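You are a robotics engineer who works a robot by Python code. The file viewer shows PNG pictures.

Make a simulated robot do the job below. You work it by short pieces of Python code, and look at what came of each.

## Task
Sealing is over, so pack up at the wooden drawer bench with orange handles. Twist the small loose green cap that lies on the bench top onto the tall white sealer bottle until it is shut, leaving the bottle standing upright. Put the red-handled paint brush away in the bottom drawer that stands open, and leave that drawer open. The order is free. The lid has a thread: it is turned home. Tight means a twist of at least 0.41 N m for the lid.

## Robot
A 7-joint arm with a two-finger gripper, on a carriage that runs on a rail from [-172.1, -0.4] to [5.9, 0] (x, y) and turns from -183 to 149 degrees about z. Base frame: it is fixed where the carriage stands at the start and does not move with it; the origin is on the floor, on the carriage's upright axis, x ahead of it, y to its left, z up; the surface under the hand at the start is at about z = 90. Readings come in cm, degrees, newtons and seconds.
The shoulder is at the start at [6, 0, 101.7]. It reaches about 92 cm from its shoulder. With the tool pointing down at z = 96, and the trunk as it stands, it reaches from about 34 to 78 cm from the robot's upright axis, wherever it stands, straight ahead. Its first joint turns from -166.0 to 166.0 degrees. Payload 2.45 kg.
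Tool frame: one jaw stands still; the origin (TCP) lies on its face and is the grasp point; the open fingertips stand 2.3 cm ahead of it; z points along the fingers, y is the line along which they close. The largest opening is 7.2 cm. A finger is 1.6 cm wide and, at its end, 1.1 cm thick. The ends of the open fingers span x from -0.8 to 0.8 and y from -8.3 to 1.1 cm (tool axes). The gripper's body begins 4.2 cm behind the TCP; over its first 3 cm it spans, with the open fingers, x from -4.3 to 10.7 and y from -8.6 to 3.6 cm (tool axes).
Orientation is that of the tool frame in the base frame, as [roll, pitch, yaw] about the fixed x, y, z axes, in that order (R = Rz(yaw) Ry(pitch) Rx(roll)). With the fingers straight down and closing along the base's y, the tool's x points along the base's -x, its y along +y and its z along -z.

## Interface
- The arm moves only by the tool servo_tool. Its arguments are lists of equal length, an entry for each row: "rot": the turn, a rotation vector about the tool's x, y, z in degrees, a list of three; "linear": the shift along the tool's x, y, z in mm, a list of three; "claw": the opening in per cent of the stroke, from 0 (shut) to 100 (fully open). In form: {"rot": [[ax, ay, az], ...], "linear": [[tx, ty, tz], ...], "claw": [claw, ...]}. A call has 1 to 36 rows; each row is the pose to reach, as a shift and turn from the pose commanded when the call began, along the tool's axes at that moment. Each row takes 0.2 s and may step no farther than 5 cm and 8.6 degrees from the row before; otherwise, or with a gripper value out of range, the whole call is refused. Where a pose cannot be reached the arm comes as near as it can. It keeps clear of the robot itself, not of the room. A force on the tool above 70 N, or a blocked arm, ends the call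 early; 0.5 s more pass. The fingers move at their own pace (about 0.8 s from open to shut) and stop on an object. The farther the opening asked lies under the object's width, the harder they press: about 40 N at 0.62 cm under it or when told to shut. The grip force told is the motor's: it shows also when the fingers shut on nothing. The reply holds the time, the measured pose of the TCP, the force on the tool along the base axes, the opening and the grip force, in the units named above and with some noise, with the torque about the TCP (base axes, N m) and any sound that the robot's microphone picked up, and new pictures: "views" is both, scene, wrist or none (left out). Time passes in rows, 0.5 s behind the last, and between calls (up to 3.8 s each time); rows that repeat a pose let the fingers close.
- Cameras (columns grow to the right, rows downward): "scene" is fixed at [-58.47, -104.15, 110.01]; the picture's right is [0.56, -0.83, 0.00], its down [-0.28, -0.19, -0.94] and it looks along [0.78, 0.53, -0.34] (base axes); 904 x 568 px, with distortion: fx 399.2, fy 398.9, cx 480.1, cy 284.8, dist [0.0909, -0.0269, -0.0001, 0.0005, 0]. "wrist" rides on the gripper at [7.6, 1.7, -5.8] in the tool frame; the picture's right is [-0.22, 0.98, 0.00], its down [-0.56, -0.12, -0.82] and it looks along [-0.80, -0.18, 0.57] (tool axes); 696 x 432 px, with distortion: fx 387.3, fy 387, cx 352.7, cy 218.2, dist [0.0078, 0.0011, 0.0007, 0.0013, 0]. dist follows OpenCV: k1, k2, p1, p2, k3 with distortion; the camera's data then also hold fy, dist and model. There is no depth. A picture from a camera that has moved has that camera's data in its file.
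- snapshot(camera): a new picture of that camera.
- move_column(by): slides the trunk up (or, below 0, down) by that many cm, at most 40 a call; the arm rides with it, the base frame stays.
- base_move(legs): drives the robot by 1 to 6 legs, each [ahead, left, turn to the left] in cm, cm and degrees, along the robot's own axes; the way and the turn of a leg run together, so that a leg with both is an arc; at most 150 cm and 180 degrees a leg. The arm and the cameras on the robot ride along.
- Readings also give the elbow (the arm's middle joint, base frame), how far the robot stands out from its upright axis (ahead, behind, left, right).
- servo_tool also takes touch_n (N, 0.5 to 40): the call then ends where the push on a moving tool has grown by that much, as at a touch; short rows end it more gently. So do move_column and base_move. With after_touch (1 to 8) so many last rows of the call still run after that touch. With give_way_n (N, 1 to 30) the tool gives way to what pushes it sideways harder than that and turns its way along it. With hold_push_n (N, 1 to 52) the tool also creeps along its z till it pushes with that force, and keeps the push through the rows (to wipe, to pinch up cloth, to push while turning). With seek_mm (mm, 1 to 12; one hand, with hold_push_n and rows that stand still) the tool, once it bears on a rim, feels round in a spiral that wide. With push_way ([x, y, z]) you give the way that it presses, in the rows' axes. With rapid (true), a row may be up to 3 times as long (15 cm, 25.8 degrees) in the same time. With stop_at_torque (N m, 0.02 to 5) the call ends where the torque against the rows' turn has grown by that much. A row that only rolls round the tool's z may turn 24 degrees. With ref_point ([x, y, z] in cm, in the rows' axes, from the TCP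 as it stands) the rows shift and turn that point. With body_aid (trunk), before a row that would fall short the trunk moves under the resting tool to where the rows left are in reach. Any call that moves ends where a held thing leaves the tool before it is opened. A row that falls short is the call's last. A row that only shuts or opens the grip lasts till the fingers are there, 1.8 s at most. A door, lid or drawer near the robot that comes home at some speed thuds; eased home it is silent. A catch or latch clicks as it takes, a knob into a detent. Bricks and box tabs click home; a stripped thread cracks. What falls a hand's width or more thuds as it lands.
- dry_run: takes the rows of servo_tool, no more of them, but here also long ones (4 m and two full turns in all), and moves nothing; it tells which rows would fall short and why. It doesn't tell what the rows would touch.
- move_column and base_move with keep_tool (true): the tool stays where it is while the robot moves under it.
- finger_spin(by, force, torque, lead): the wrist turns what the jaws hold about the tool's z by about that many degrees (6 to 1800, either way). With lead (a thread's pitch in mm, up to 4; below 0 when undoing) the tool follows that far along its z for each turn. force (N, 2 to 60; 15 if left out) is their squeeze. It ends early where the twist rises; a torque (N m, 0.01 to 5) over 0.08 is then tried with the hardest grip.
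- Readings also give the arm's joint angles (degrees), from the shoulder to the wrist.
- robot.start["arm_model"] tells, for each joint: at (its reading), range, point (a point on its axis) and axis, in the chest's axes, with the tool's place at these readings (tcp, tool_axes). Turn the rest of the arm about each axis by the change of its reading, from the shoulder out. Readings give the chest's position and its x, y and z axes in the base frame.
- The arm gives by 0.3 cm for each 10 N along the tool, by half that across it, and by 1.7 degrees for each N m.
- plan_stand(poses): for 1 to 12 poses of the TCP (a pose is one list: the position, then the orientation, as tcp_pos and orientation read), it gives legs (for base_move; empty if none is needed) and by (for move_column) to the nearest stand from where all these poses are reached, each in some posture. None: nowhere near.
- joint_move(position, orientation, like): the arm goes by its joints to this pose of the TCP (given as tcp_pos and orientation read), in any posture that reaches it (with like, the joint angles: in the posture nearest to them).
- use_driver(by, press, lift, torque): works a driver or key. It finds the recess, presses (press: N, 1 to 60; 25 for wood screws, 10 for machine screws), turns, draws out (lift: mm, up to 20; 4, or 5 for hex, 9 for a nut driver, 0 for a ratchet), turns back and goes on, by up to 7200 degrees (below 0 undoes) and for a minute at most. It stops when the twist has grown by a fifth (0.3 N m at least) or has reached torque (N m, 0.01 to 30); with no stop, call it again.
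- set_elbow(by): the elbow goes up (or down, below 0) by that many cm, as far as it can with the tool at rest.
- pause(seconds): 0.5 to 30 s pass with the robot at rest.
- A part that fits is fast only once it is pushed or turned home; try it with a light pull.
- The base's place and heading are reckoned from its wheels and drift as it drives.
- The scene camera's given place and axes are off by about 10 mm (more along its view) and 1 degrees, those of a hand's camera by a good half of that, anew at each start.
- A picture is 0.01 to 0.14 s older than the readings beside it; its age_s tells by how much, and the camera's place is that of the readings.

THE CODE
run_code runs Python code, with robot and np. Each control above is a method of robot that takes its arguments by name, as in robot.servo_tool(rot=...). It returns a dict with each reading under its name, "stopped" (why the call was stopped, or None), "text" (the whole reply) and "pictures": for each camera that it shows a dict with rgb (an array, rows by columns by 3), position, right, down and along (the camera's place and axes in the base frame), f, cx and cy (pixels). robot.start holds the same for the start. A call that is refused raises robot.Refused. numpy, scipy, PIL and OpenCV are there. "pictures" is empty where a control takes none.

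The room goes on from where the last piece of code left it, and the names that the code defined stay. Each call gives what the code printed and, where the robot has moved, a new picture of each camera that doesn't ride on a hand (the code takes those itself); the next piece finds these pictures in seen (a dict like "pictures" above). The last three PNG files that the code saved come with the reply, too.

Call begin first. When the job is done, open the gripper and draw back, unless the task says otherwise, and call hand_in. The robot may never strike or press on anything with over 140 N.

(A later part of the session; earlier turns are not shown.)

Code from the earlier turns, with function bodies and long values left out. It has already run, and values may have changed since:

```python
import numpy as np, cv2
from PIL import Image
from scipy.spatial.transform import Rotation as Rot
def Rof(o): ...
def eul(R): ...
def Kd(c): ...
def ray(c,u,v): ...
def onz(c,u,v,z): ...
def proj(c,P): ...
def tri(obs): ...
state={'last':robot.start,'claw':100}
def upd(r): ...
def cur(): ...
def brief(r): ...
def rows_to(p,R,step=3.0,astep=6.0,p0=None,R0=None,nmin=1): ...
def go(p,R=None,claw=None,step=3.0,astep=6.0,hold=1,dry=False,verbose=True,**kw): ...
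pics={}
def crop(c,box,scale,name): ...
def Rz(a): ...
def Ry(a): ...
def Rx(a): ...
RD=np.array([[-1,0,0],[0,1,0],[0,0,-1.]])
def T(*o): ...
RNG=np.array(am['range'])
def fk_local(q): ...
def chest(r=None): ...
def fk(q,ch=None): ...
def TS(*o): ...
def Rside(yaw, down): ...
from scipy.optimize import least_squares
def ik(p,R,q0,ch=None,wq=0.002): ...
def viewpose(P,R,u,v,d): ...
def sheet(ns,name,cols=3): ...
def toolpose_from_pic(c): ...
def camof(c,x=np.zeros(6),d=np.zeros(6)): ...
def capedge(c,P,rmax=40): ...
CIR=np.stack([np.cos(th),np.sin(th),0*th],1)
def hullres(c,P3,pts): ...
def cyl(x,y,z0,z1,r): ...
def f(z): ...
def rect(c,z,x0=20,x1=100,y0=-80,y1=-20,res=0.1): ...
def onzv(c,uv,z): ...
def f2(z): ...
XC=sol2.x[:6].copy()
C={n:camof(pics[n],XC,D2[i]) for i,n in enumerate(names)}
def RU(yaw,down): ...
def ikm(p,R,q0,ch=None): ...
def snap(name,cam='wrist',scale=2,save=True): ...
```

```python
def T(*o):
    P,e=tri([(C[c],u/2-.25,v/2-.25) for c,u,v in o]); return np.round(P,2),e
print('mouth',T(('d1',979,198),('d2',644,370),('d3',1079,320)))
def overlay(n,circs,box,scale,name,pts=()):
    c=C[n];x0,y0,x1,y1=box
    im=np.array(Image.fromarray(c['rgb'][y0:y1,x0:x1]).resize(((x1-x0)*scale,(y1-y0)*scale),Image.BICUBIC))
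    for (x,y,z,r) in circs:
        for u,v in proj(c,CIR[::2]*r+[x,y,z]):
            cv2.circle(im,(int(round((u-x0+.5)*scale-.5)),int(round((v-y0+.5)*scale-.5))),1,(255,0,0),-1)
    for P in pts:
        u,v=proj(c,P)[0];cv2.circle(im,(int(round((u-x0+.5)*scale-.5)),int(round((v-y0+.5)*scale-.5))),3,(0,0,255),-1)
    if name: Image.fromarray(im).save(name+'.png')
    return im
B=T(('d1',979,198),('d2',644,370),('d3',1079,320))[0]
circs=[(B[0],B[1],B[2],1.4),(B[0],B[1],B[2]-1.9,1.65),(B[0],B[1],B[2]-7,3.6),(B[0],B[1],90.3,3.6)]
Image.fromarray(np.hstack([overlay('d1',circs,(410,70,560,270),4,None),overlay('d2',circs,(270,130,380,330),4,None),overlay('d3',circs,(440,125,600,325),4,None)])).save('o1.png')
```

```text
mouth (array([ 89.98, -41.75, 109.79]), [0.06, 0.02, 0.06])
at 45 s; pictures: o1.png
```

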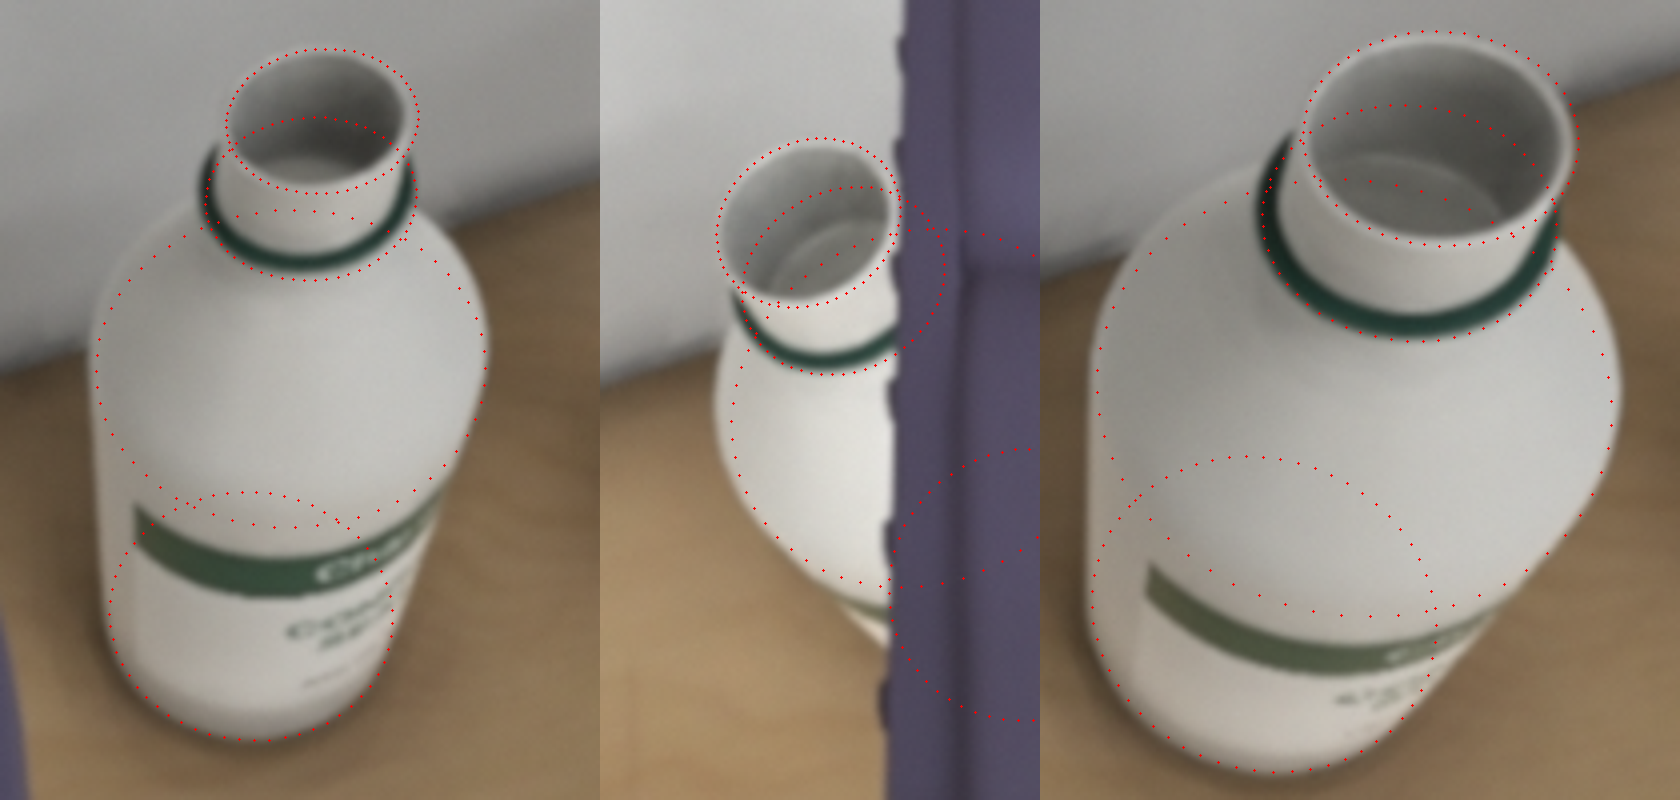

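```python
def T1(*o):
    P,e=tri([(C[c],u,v) for c,u,v in o]); return np.round(P,2),e
print('cup rim',T1(('c2',295,130),('c7',240,272),('c8',139,320),('c11',636,239)))
print('water',T1(('c1',160,290),('c4',251,136),('c6',264,333),('c7',583,320)))
jug=[(73,-47.6,104,5.9),(73,-47.6,90.1,4.5),(46,-49.3,99,4),(40,-31.5,95,7)]
Image.fromarray(np.vstack([np.hstack([overlay(n,jug,(0,0,696,432),1,None) for n in ns]) for ns in (('c4','c10'),('c8','d1'))])).resize((2088,1296),Image.BICUBIC).save('o2.png')
for xy in ((69,-30.5),(58.3,-48),(66,-30)):
  for z in (111.5,116):
    q,e1,e2=ik(np.array([xy[0]+1.4,xy[1]-.7,z]),RD,[27,45,0,50,-35,110,-60]);print(xy,z,np.round(q),round(e1,2),round(e2,2))
```

```text
cup rim (array([ 45.79, -49.05,  97.97]), [0.1, 0.03, 0.21, 0.28])
water (array([ 72.5 , -47.31,  94.56]), [0.16, 0.23, 0.09, 0.44])
(69, -30.5) 111.5 [ 29.  51.   2.  49. -31.  96. -57.] 0.0 0.0
(69, -30.5) 116 [ 28.  51.   1.  40. -35. 107. -62.] 0.0 0.0
(58.3, -48) 111.5 [ 46.  56.   1.  38. -33. 104. -78.] 0.0 0.0
(58.3, -48) 116 [ 45.  59.  -1.  24. -39. 120. -86.] 0.0 0.01
(66, -30) 111.5 [ 30.  45.   2.  61. -27.  89. -54.] 0.0 0.0
(66, -30) 116 [ 29.  44.   1.  54. -31.  98. -58.] 0.0 0.0
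at 45 s; pictures: none, as the robot has not moved
```

View /workdir/runs/start0/o2.png

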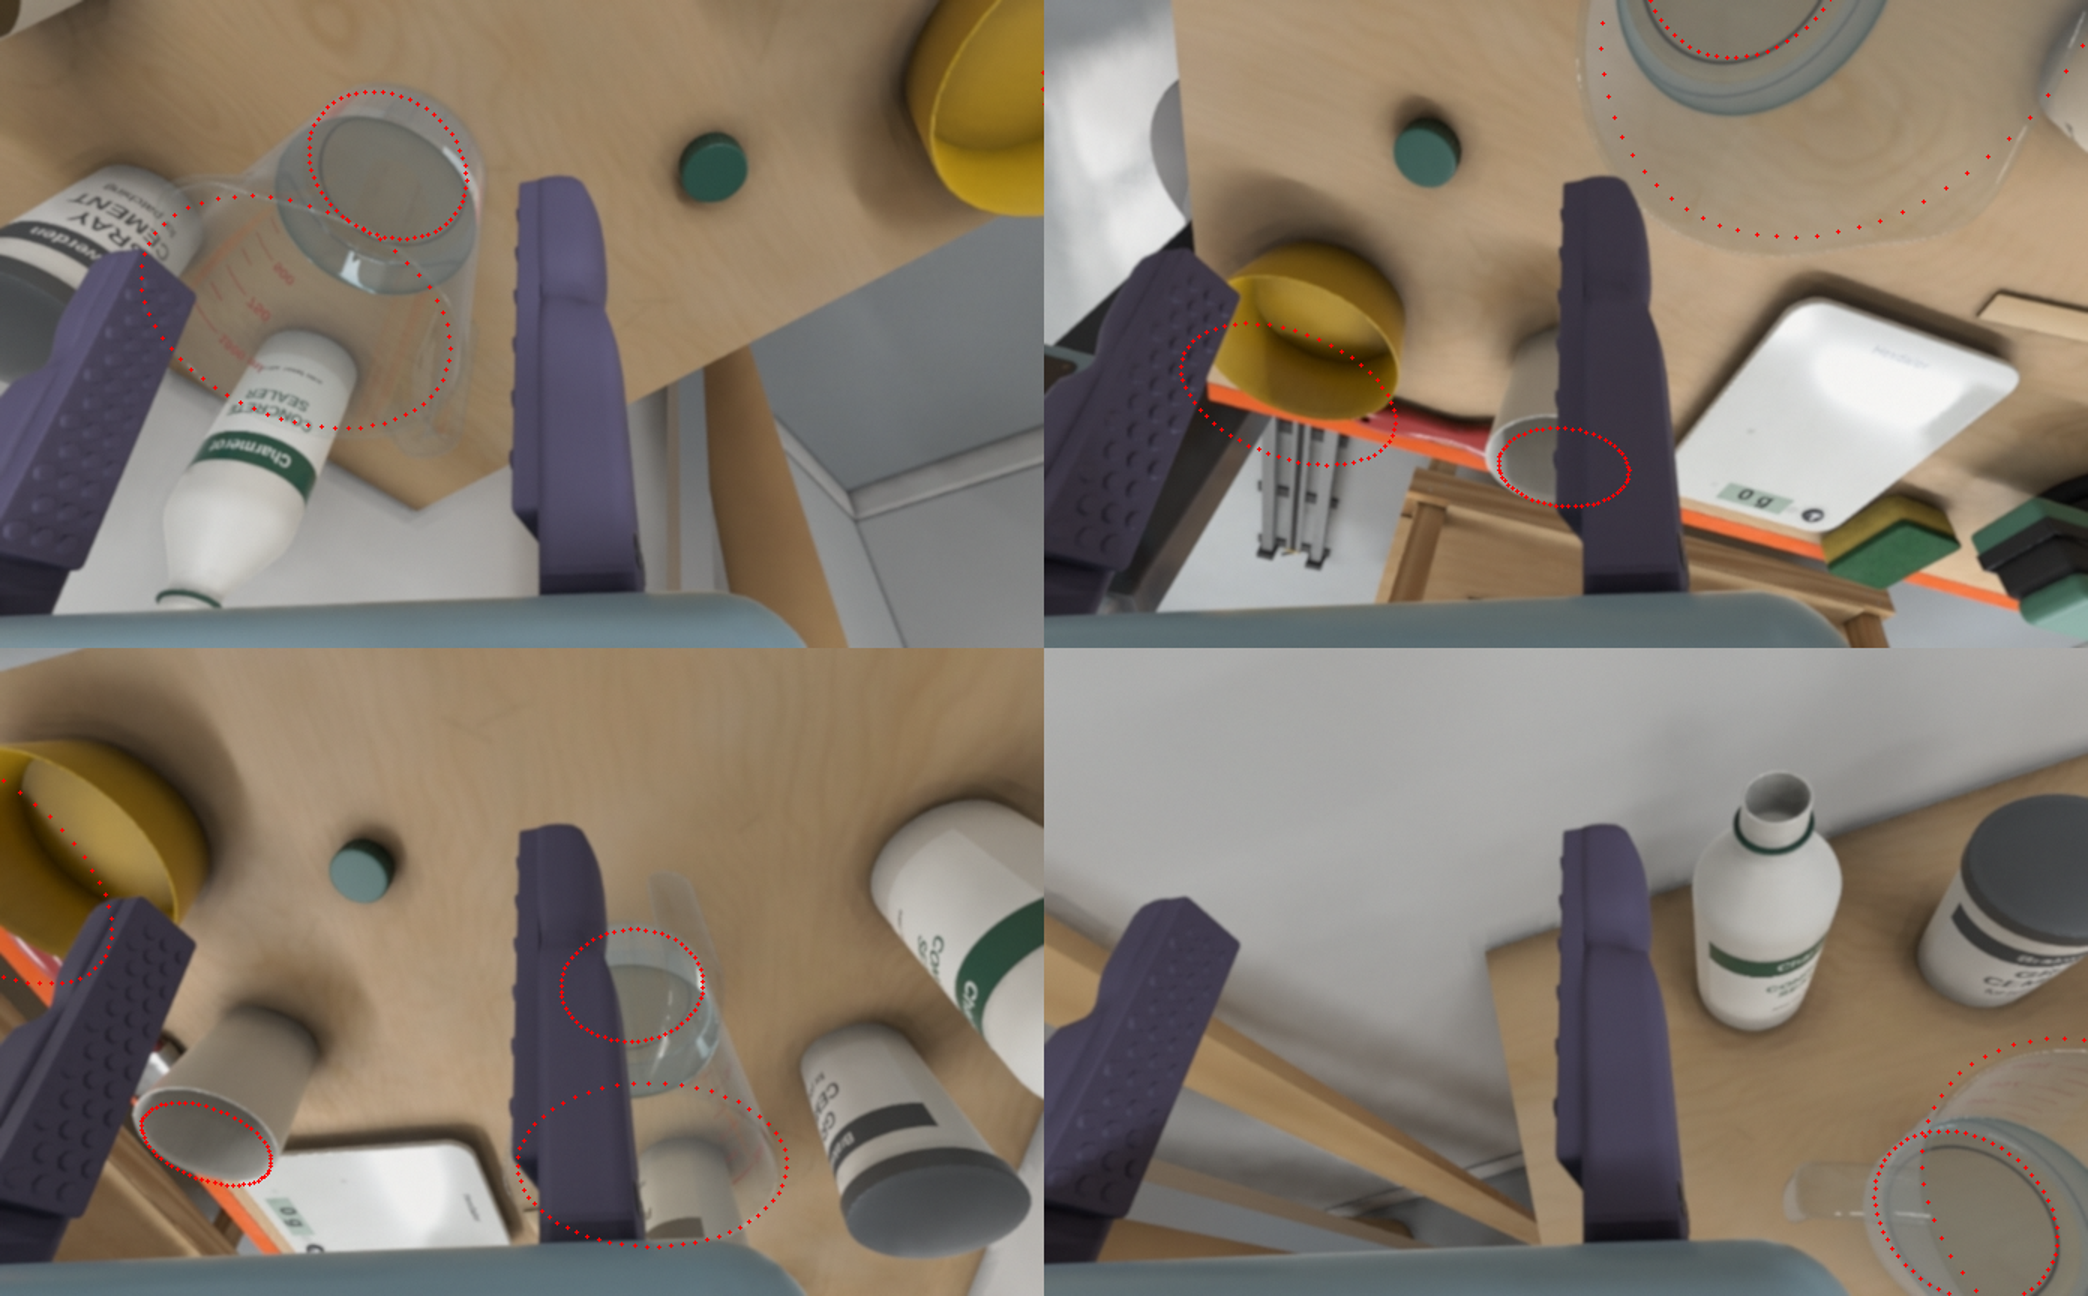

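```python
def path_rows(wps,step=3.0,astep=6.0):
    p0,R0=cur();pp,RR=p0,R0;rot=[];lin=[]
    for p,R in wps:
        p=np.array(p,float);rv=Rot.from_matrix(RR.T@R).as_rotvec()
        n=int(max(1,np.ceil(np.linalg.norm(p-pp)/step),np.ceil(np.degrees(np.linalg.norm(rv))/astep)))
        for i in range(1,n+1):
            Ri=RR@Rot.from_rotvec(rv*i/n).as_matrix();pi=pp+(p-pp)*i/n
            rot.append(Rot.from_matrix(R0.T@Ri).as_rotvec(degrees=True).tolist());lin.append((R0.T@(pi-p0)*10).tolist())
        pp,RR=p,R
    return rot,lin
def dry(wps,step=4.0,astep=8):
    rot,lin=path_rows(wps,step,astep);r=robot.dry_run(rot=rot,linear=lin,claw=[state['claw']]*len(rot));print(len(rot),r['text'])
RG=RU(-14,14);N=np.array([89.98,-41.73,109.25])
def tcp_for(N,R,gap=0): return np.array(N)-R@np.array([0,-1.38-gap,0.8])
RP=RU(-4,14)
dry([(tcp_for(N+[0,0,5],RG,.6),RG),(tcp_for(N,RG,.6),RG),(tcp_for(N+[0,0,2],RG),RG),(tcp_for([88,-30.5,111.5],RP),RP),(tcp_for([68.5,-30.5,111.5],RP),RP),(tcp_for([68.5,-30.5,109],RP),RP)])
go(tcp_for(N+[0,0,4],RG,.6),RG,claw=75,step=2,hold=2);snap('e1')
```

```text
15 every row is in reach
t 46.3 pos [88.72, -43.36, 113.35] ori [180.0, -76.0, -13.8] F [0.2, 0.5, 0.7] M [-0.02, -0.02, -0.01] open 5.41 0.0 q [23.4, 71.6, -42.3, 32.8, 104.5, 36.5, 91.0] stop None
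at 46 s; pictures: scene, e1.png
```

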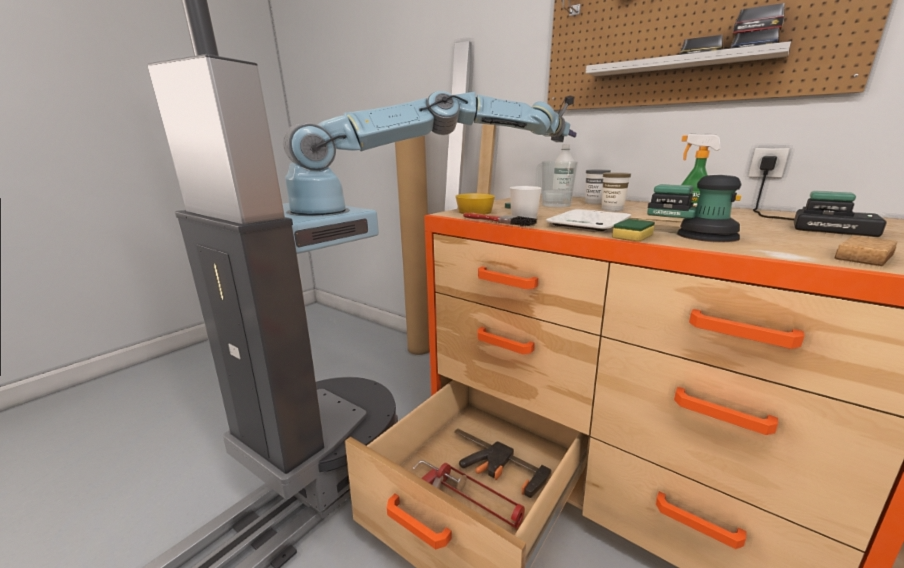

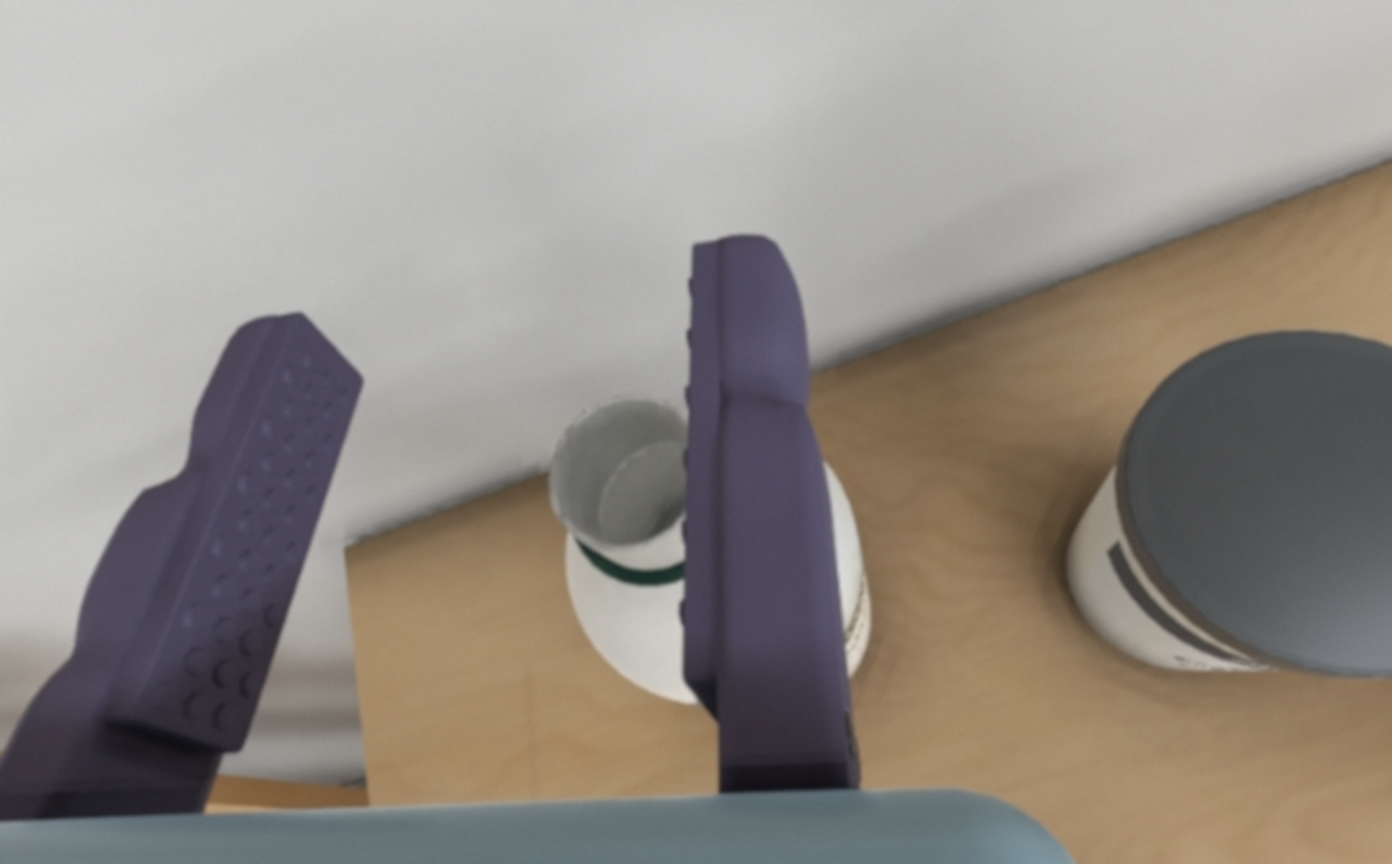

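```python
BC=lambda B:[(B[0],B[1],B[2],1.38),(B[0],B[1],B[2]-1.85,1.65)]
B=np.array([89.98,-41.73,109.8])
o1=overlay('e1',BC(B),(220,100,420,330),4,None)
r=go(tcp_for(N,RG,.5),RG,step=0.7,hold=2,touch_n=3);snap('e2',save=False)
o2=overlay('e2',BC(B),(220,100,420,330),4,None)
Image.fromarray(np.hstack([o1,o2])).save('o3.png')
sc=snap('s1','scene',save=False);crop(sc,(480,80,640,230),6,'s1')
```

```text
t 48.4 pos [88.73, -43.42, 109.54] ori [-179.9, -76.0, -13.9] F [-0.1, 0.8, 1.0] M [0.02, 0.02, 0.02] open 5.41 0.0 q [23.4, 73.4, -38.9, 35.5, 110.7, 35.7, 81.8] stop None
at 48 s; pictures: scene, o3.png, s1.png
```

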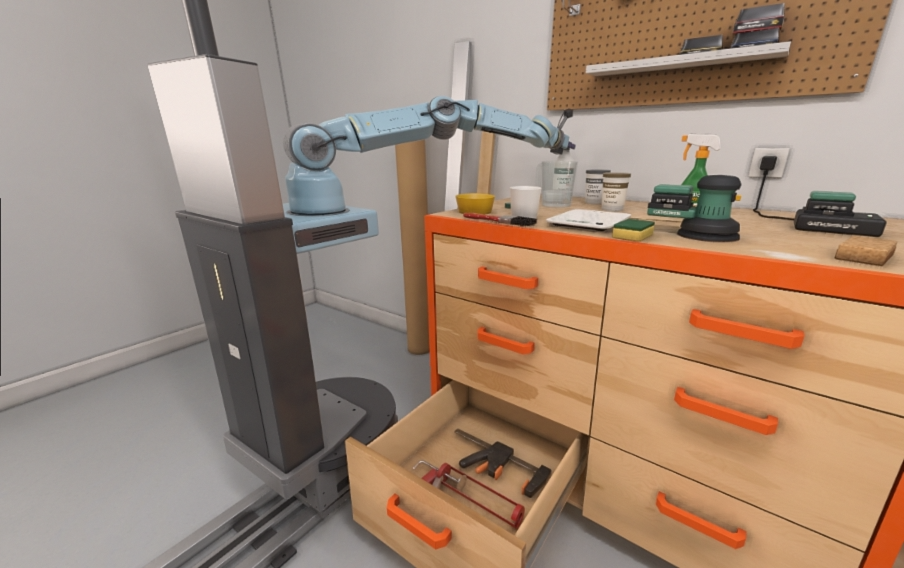

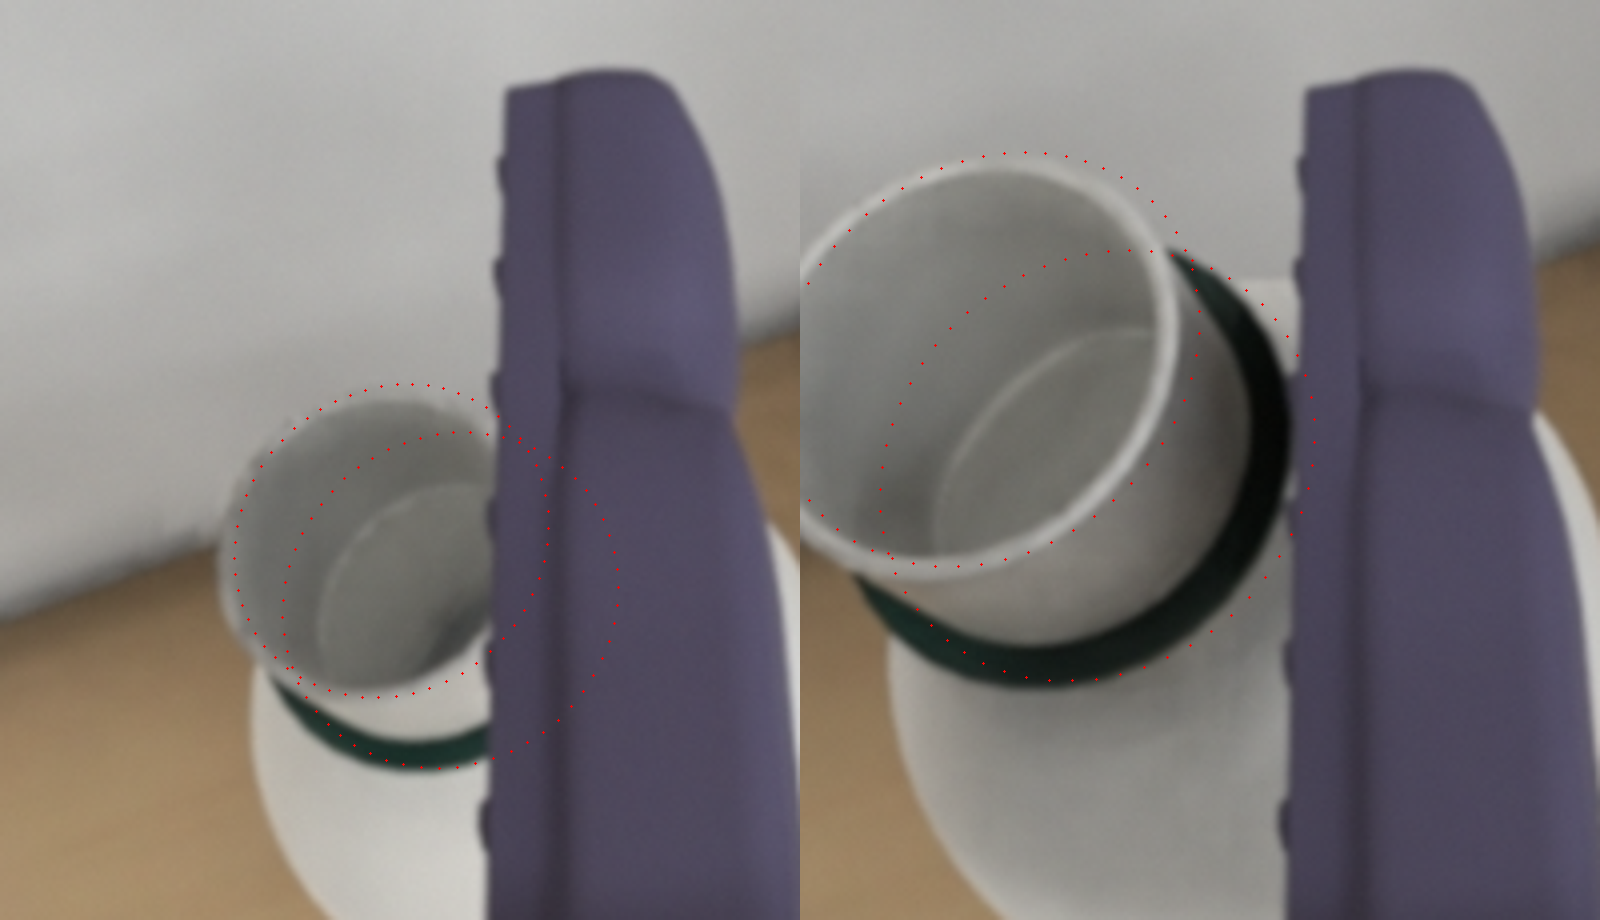

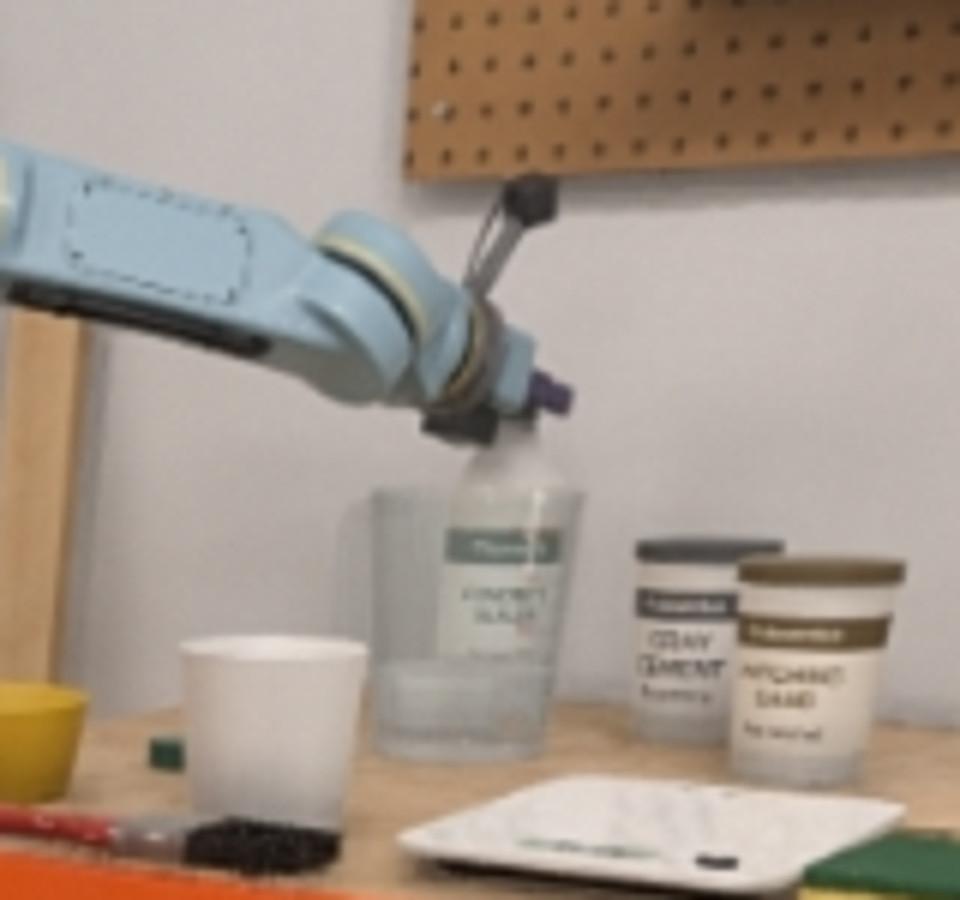

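```python
def rel(lin=(0,0,0),rot=(0,0,0),claw=None,n=1,hold=1,verbose=True,**kw):
    # shift (cm, tool axes) from the commanded pose
    if claw is None: claw=state['claw']
    L=[(np.array(lin,float)*10*(i+1)/n).tolist() for i in range(n)];Rr=[(np.array(rot,float)*(i+1)/n).tolist() for i in range(n)]
    L+=[L[-1]]*hold;Rr+=[Rr[-1]]*hold
    r=upd(robot.servo_tool(rot=Rr,linear=L,claw=[claw]*len(L),**kw));state['claw']=claw
    if verbose: brief(r)
    return r
def grip(vals):
    r=upd(robot.servo_tool(rot=[[0,0,0]]*len(vals),linear=[[0,0,0]]*len(vals),claw=list(vals)));state['claw']=vals[-1];brief(r);return r
rel((0,-0.55,0),n=3,claw=50)
snap('e3',save=False)
grip([45,42,40,38,35,30,20,0,0,0])
r=upd(robot.pause(seconds=1));brief(r)
snap('e4',save=False)
Image.fromarray(np.hstack([overlay(n,BC(B),(180,80,420,330),3,None) for n in ('e3','e4')])).save('o3.png')
```

```text
t 49.3 pos [88.85, -42.89, 109.39] ori [-179.9, -76.0, -13.9] F [-0.2, 0.1, 0.4] M [0.02, -0.02, -0.01] open 3.59 0.1 q [22.8, 73.0, -38.7, 36.3, 111.0, 35.4, 81.3] stop None
t 51.7 pos [88.81, -42.86, 109.42] ori [-179.5, -76.0, -14.2] F [0.6, 0.0, 1.0] M [0.0, 0.02, 0.01] open 2.7 39.5 q [22.8, 72.9, -38.5, 36.5, 111.2, 35.5, 81.0] stop None
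t 52.7 pos [88.81, -42.86, 109.42] ori [-179.6, -76.0, -14.2] F [-0.3, 0.8, -0.3] M [0.01, 0.0, 0.03] open 2.7 39.9 q [22.8, 72.9, -38.5, 36.5, 111.2, 35.5, 81.0] stop None
at 53 s; pictures: scene, o3.png
```

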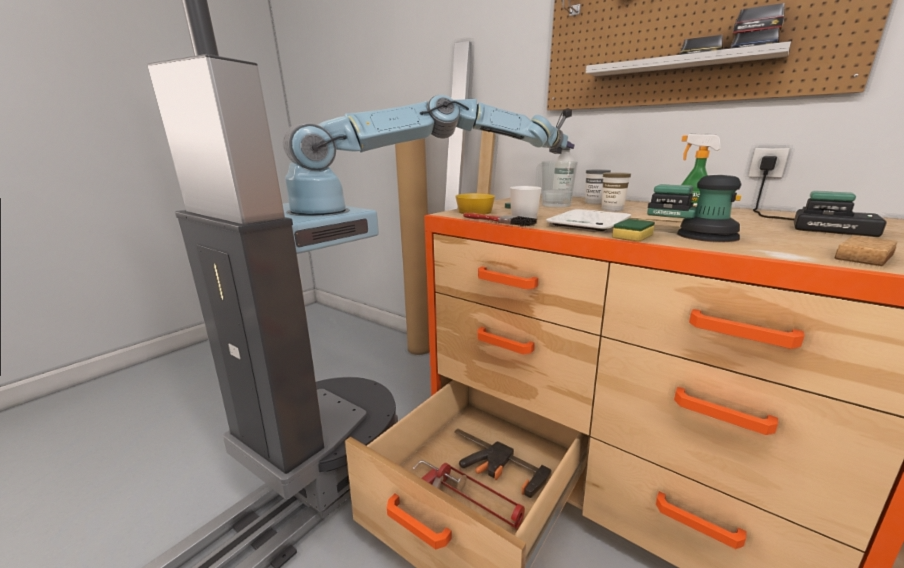

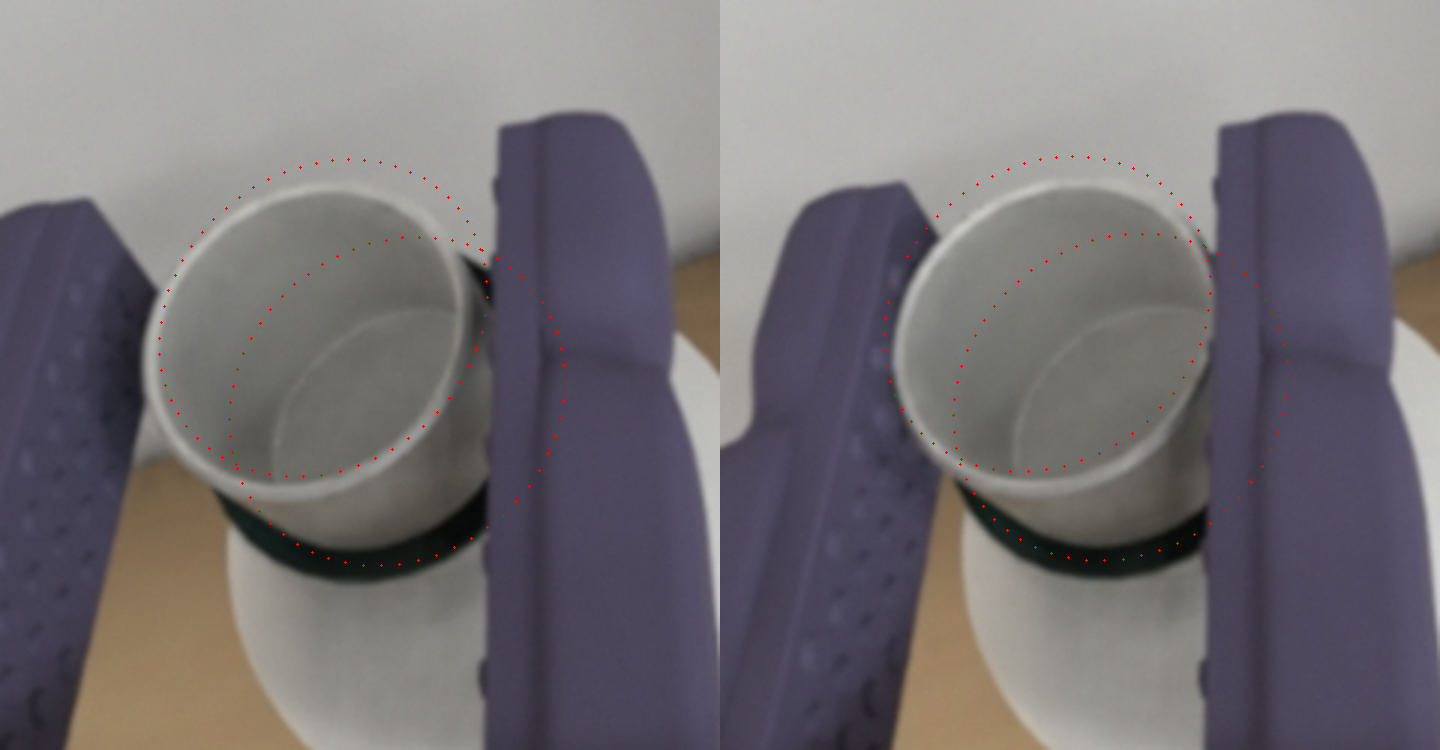

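```python
PG,RGm=cur()
go(PG+[0,0,2.5],RGm,step=0.5,hold=2)
r=upd(robot.pause(seconds=1.5));brief(r)
snap('e5')
```

```text
t 54.2 pos [89.02, -43.04, 112.0] ori [-179.9, -76.0, -13.9] F [-0.9, -0.1, -3.9] M [-0.03, 0.03, 0.02] open 2.7 40.1 q [23.2, 71.8, -39.5, 34.3, 106.2, 35.3, 87.2] stop None
t 55.7 pos [89.03, -43.03, 111.99] ori [-179.8, -76.0, -13.9] F [1.1, 0.3, -3.0] M [-0.03, 0.04, 0.02] open 2.7 39.1 q [23.2, 71.8, -39.5, 34.3, 106.2, 35.3, 87.2] stop None
at 56 s; pictures: scene, e5.png
```

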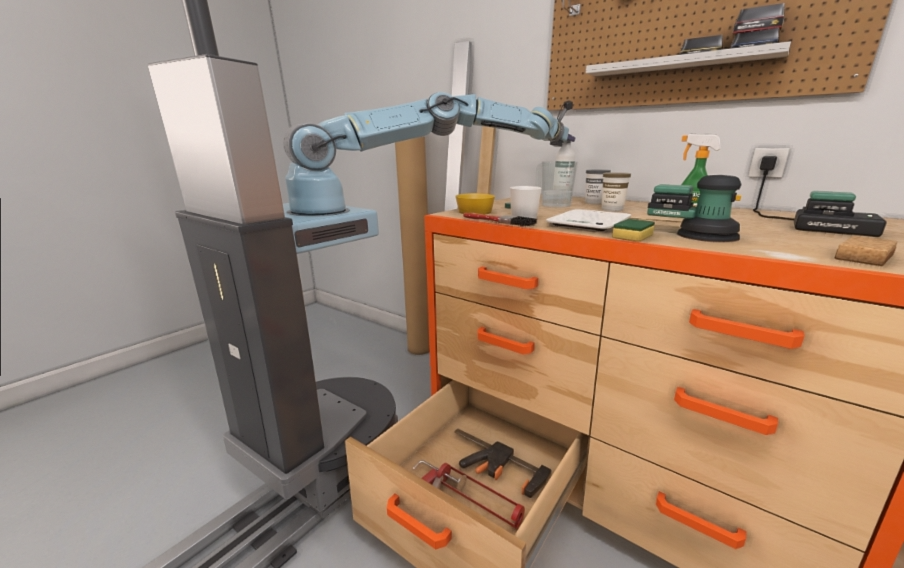

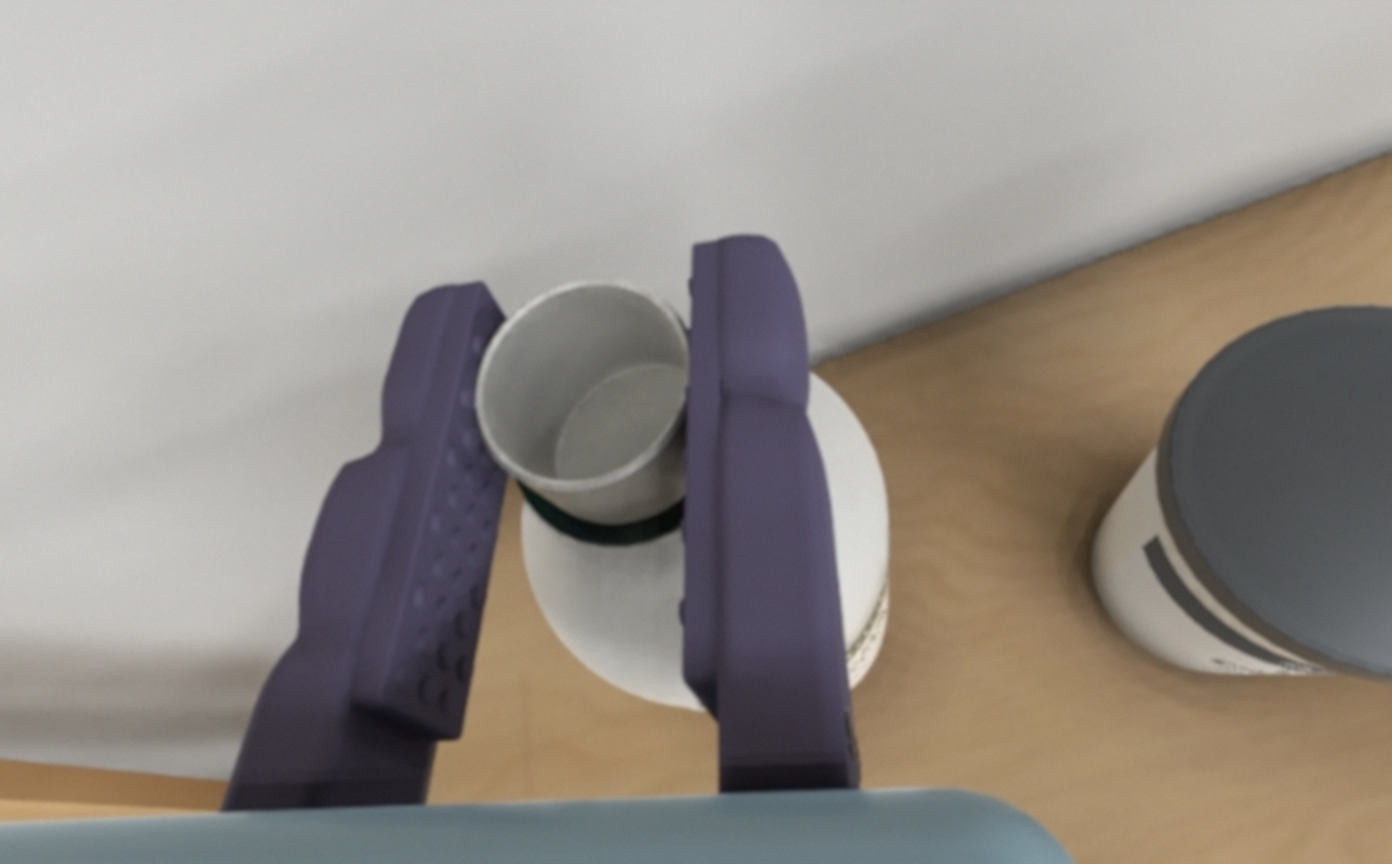

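```python
RP=RU(-6,14)
r=go(tcp_for([88,-30.5,111.8],RP),RP,step=0.6,hold=1,touch_n=4)
if not r['stopped']:
    r=go(tcp_for([68.5,-30.5,111.8],RP),RP,step=0.7,hold=2,touch_n=4)
snap('e6')
```

```text
t 60.9 pos [87.04, -31.8, 111.92] ori [179.5, -75.8, -6.0] F [-0.5, 0.0, -3.3] M [-0.03, 0.04, -0.01] open 2.7 39.7 q [8.5, 60.0, -41.0, 66.1, 120.6, 48.2, 57.9] stop None
t 69.2 pos [67.55, -31.95, 112.1] ori [179.6, -76.0, -5.8] F [1.0, -0.3, -2.9] M [-0.05, 0.04, -0.01] open 2.7 40.0 q [6.7, 42.7, -45.0, 108.5, 114.6, 76.3, 26.7] stop None
at 69 s; pictures: scene, e6.png
```

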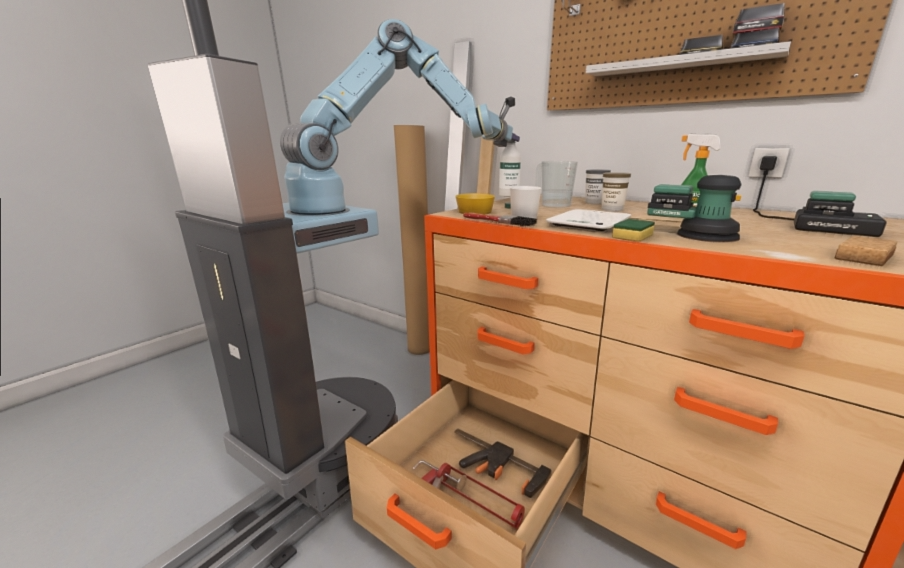

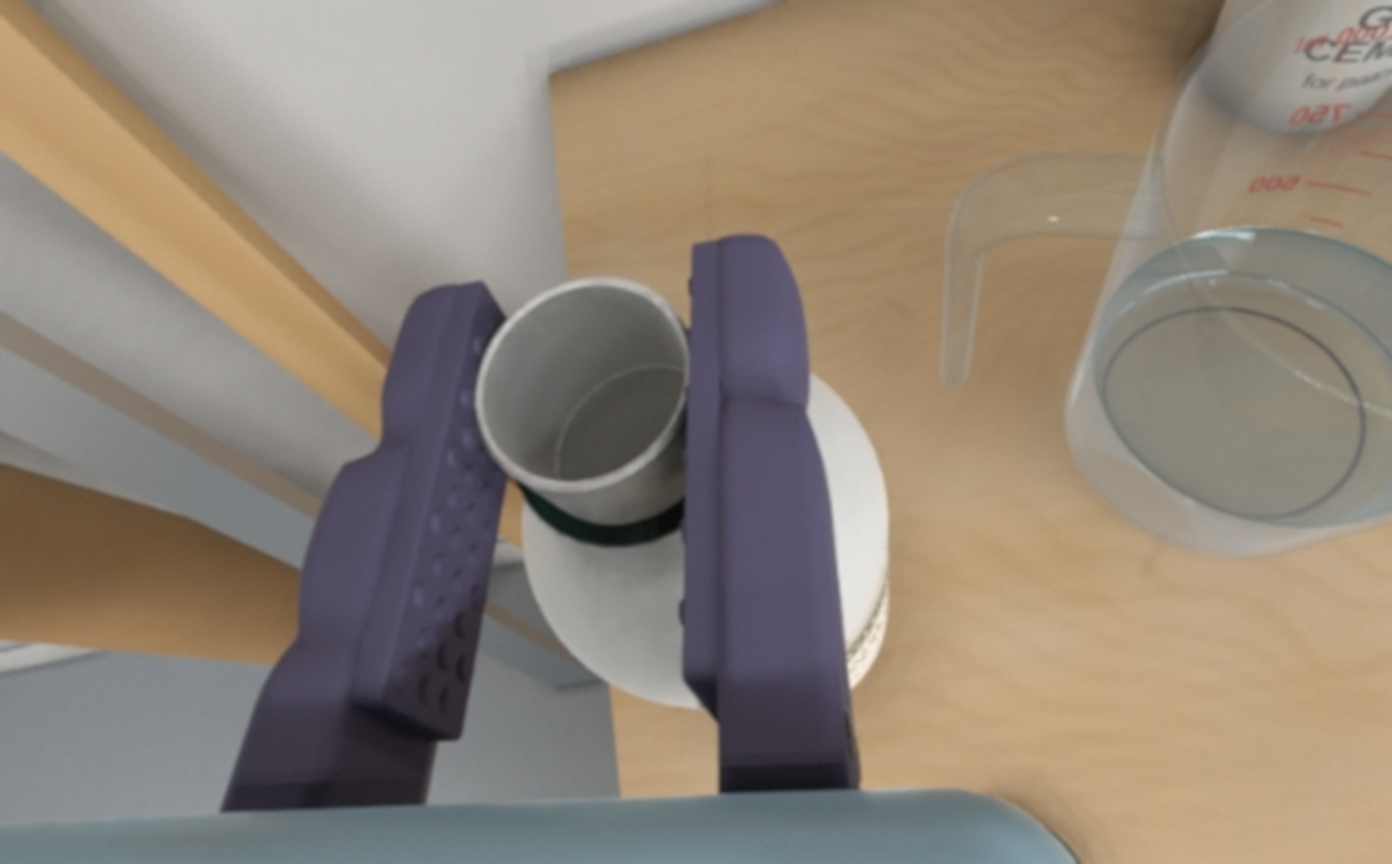

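```python
r=go(tcp_for([68.3,-31,109.9],RP),RP,step=0.5,hold=1,touch_n=4)
p,R=cur()
r=go(p+[0,0,-1.0],R,step=0.08,hold=1,touch_n=3)
r=upd(robot.pause(seconds=1.5));brief(r)
```

```text
t 70.8 pos [67.28, -32.15, 110.14] ori [-179.2, -76.3, -6.4] F [0.6, -0.2, -3.7] M [-0.07, 0.05, -0.01] open 2.7 40.0 q [8.3, 44.9, -43.7, 108.9, 114.8, 79.6, 23.7] stop None
t 73.0 pos [67.38, -32.1, 109.61] ori [-179.4, -76.3, -6.1] F [0.0, 0.0, -3.3] M [-0.05, 0.03, 0.03] open 2.7 39.6 q [8.5, 45.4, -43.5, 108.9, 115.1, 80.0, 23.2] stop stopped in row 8: the force on the tool changed by as much as was asked; the commanded pose now lies on the row's line, as far along as the tool got
t 74.5 pos [67.38, -32.11, 109.62] ori [-179.3, -76.3, -6.3] F [0.4, -0.4, -2.7] M [-0.1, 0.09, 0.01] open 2.7 39.6 q [8.5, 45.4, -43.5, 108.9, 115.1, 80.0, 23.2] stop None
at 74 s; pictures: scene
```

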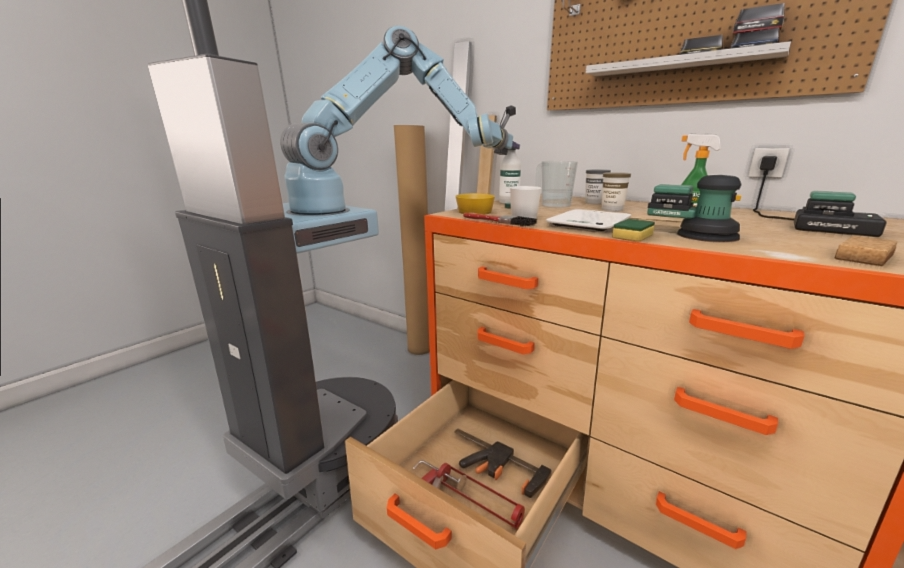

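```python
for i in range(4):
    p,R=cur()
    rel(R.T@np.array([0,0,-0.1]),hold=1,verbose=False)
    r=upd(robot.pause(seconds=1));brief(r)
    if r['ft_force'][2]>-0.3: break
```

```text
t 75.9 pos [67.4, -32.11, 109.6] ori [-179.3, -76.3, -6.2] F [-0.6, 0.2, 0.1] M [-0.04, 0.05, 0.02] open 2.7 39.6 q [8.5, 45.5, -43.4, 108.9, 115.2, 80.0, 23.1] stop None
at 76 s; pictures: scene
```

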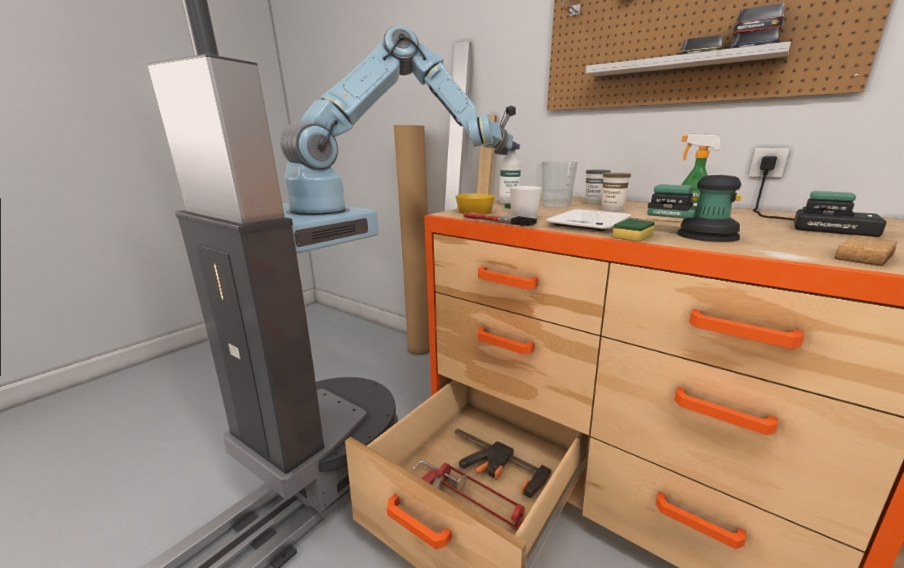

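```python
grip([30,35,38,41,45,50,60,70])
rel((0,0.7,0),n=3)
snap('f0',save=False)
p,R=cur()
go(p+[0,0,6],R,step=1,hold=1,touch_n=4)
go([63,-24,119],RU(-6,14),claw=100,hold=2);snap('f1')
go([62,-35,120],RU(-6,14),hold=2);snap('f2')
```

```text
t 78.5 pos [67.39, -32.2, 109.37] ori [-179.6, -76.2, -6.1] F [0.3, -0.2, -0.1] M [0.0, 0.01, -0.03] open 5.07 0.1 q [8.5, 45.6, -43.4, 108.9, 115.2, 80.1, 23.0] stop None
t 79.6 pos [67.21, -32.97, 109.44] ori [-179.6, -76.2, -6.2] F [-0.1, 0.2, -1.1] M [0.01, -0.01, -0.01] open 5.07 0.0 q [9.4, 45.8, -43.4, 108.2, 114.5, 80.3, 23.4] stop None
t 82.4 pos [67.29, -32.98, 115.54] ori [-179.6, -76.2, -6.2] F [-0.4, 0.7, 0.1] M [0.0, -0.02, -0.01] open 5.07 0.0 q [8.0, 39.5, -45.3, 106.1, 110.6, 73.8, 31.2] stop None
t 84.0 pos [62.86, -23.84, 118.99] ori [-179.5, -75.7, -6.2] F [0.5, -0.8, -0.4] M [-0.01, 0.01, 0.0] open 7.21 0.1 q [-5.9, 25.8, -49.6, 121.4, 115.0, 65.6, 26.9] stop None
t 85.7 pos [62.19, -35.2, 119.96] ori [-179.4, -76.3, -6.5] F [-0.2, 0.0, 0.2] M [0.0, 0.02, -0.01] open 7.21 0.1 q [10.9, 32.8, -47.7, 108.3, 101.9, 75.2, 33.6] stop None
at 86 s; pictures: scene, f1.png, f2.png
```

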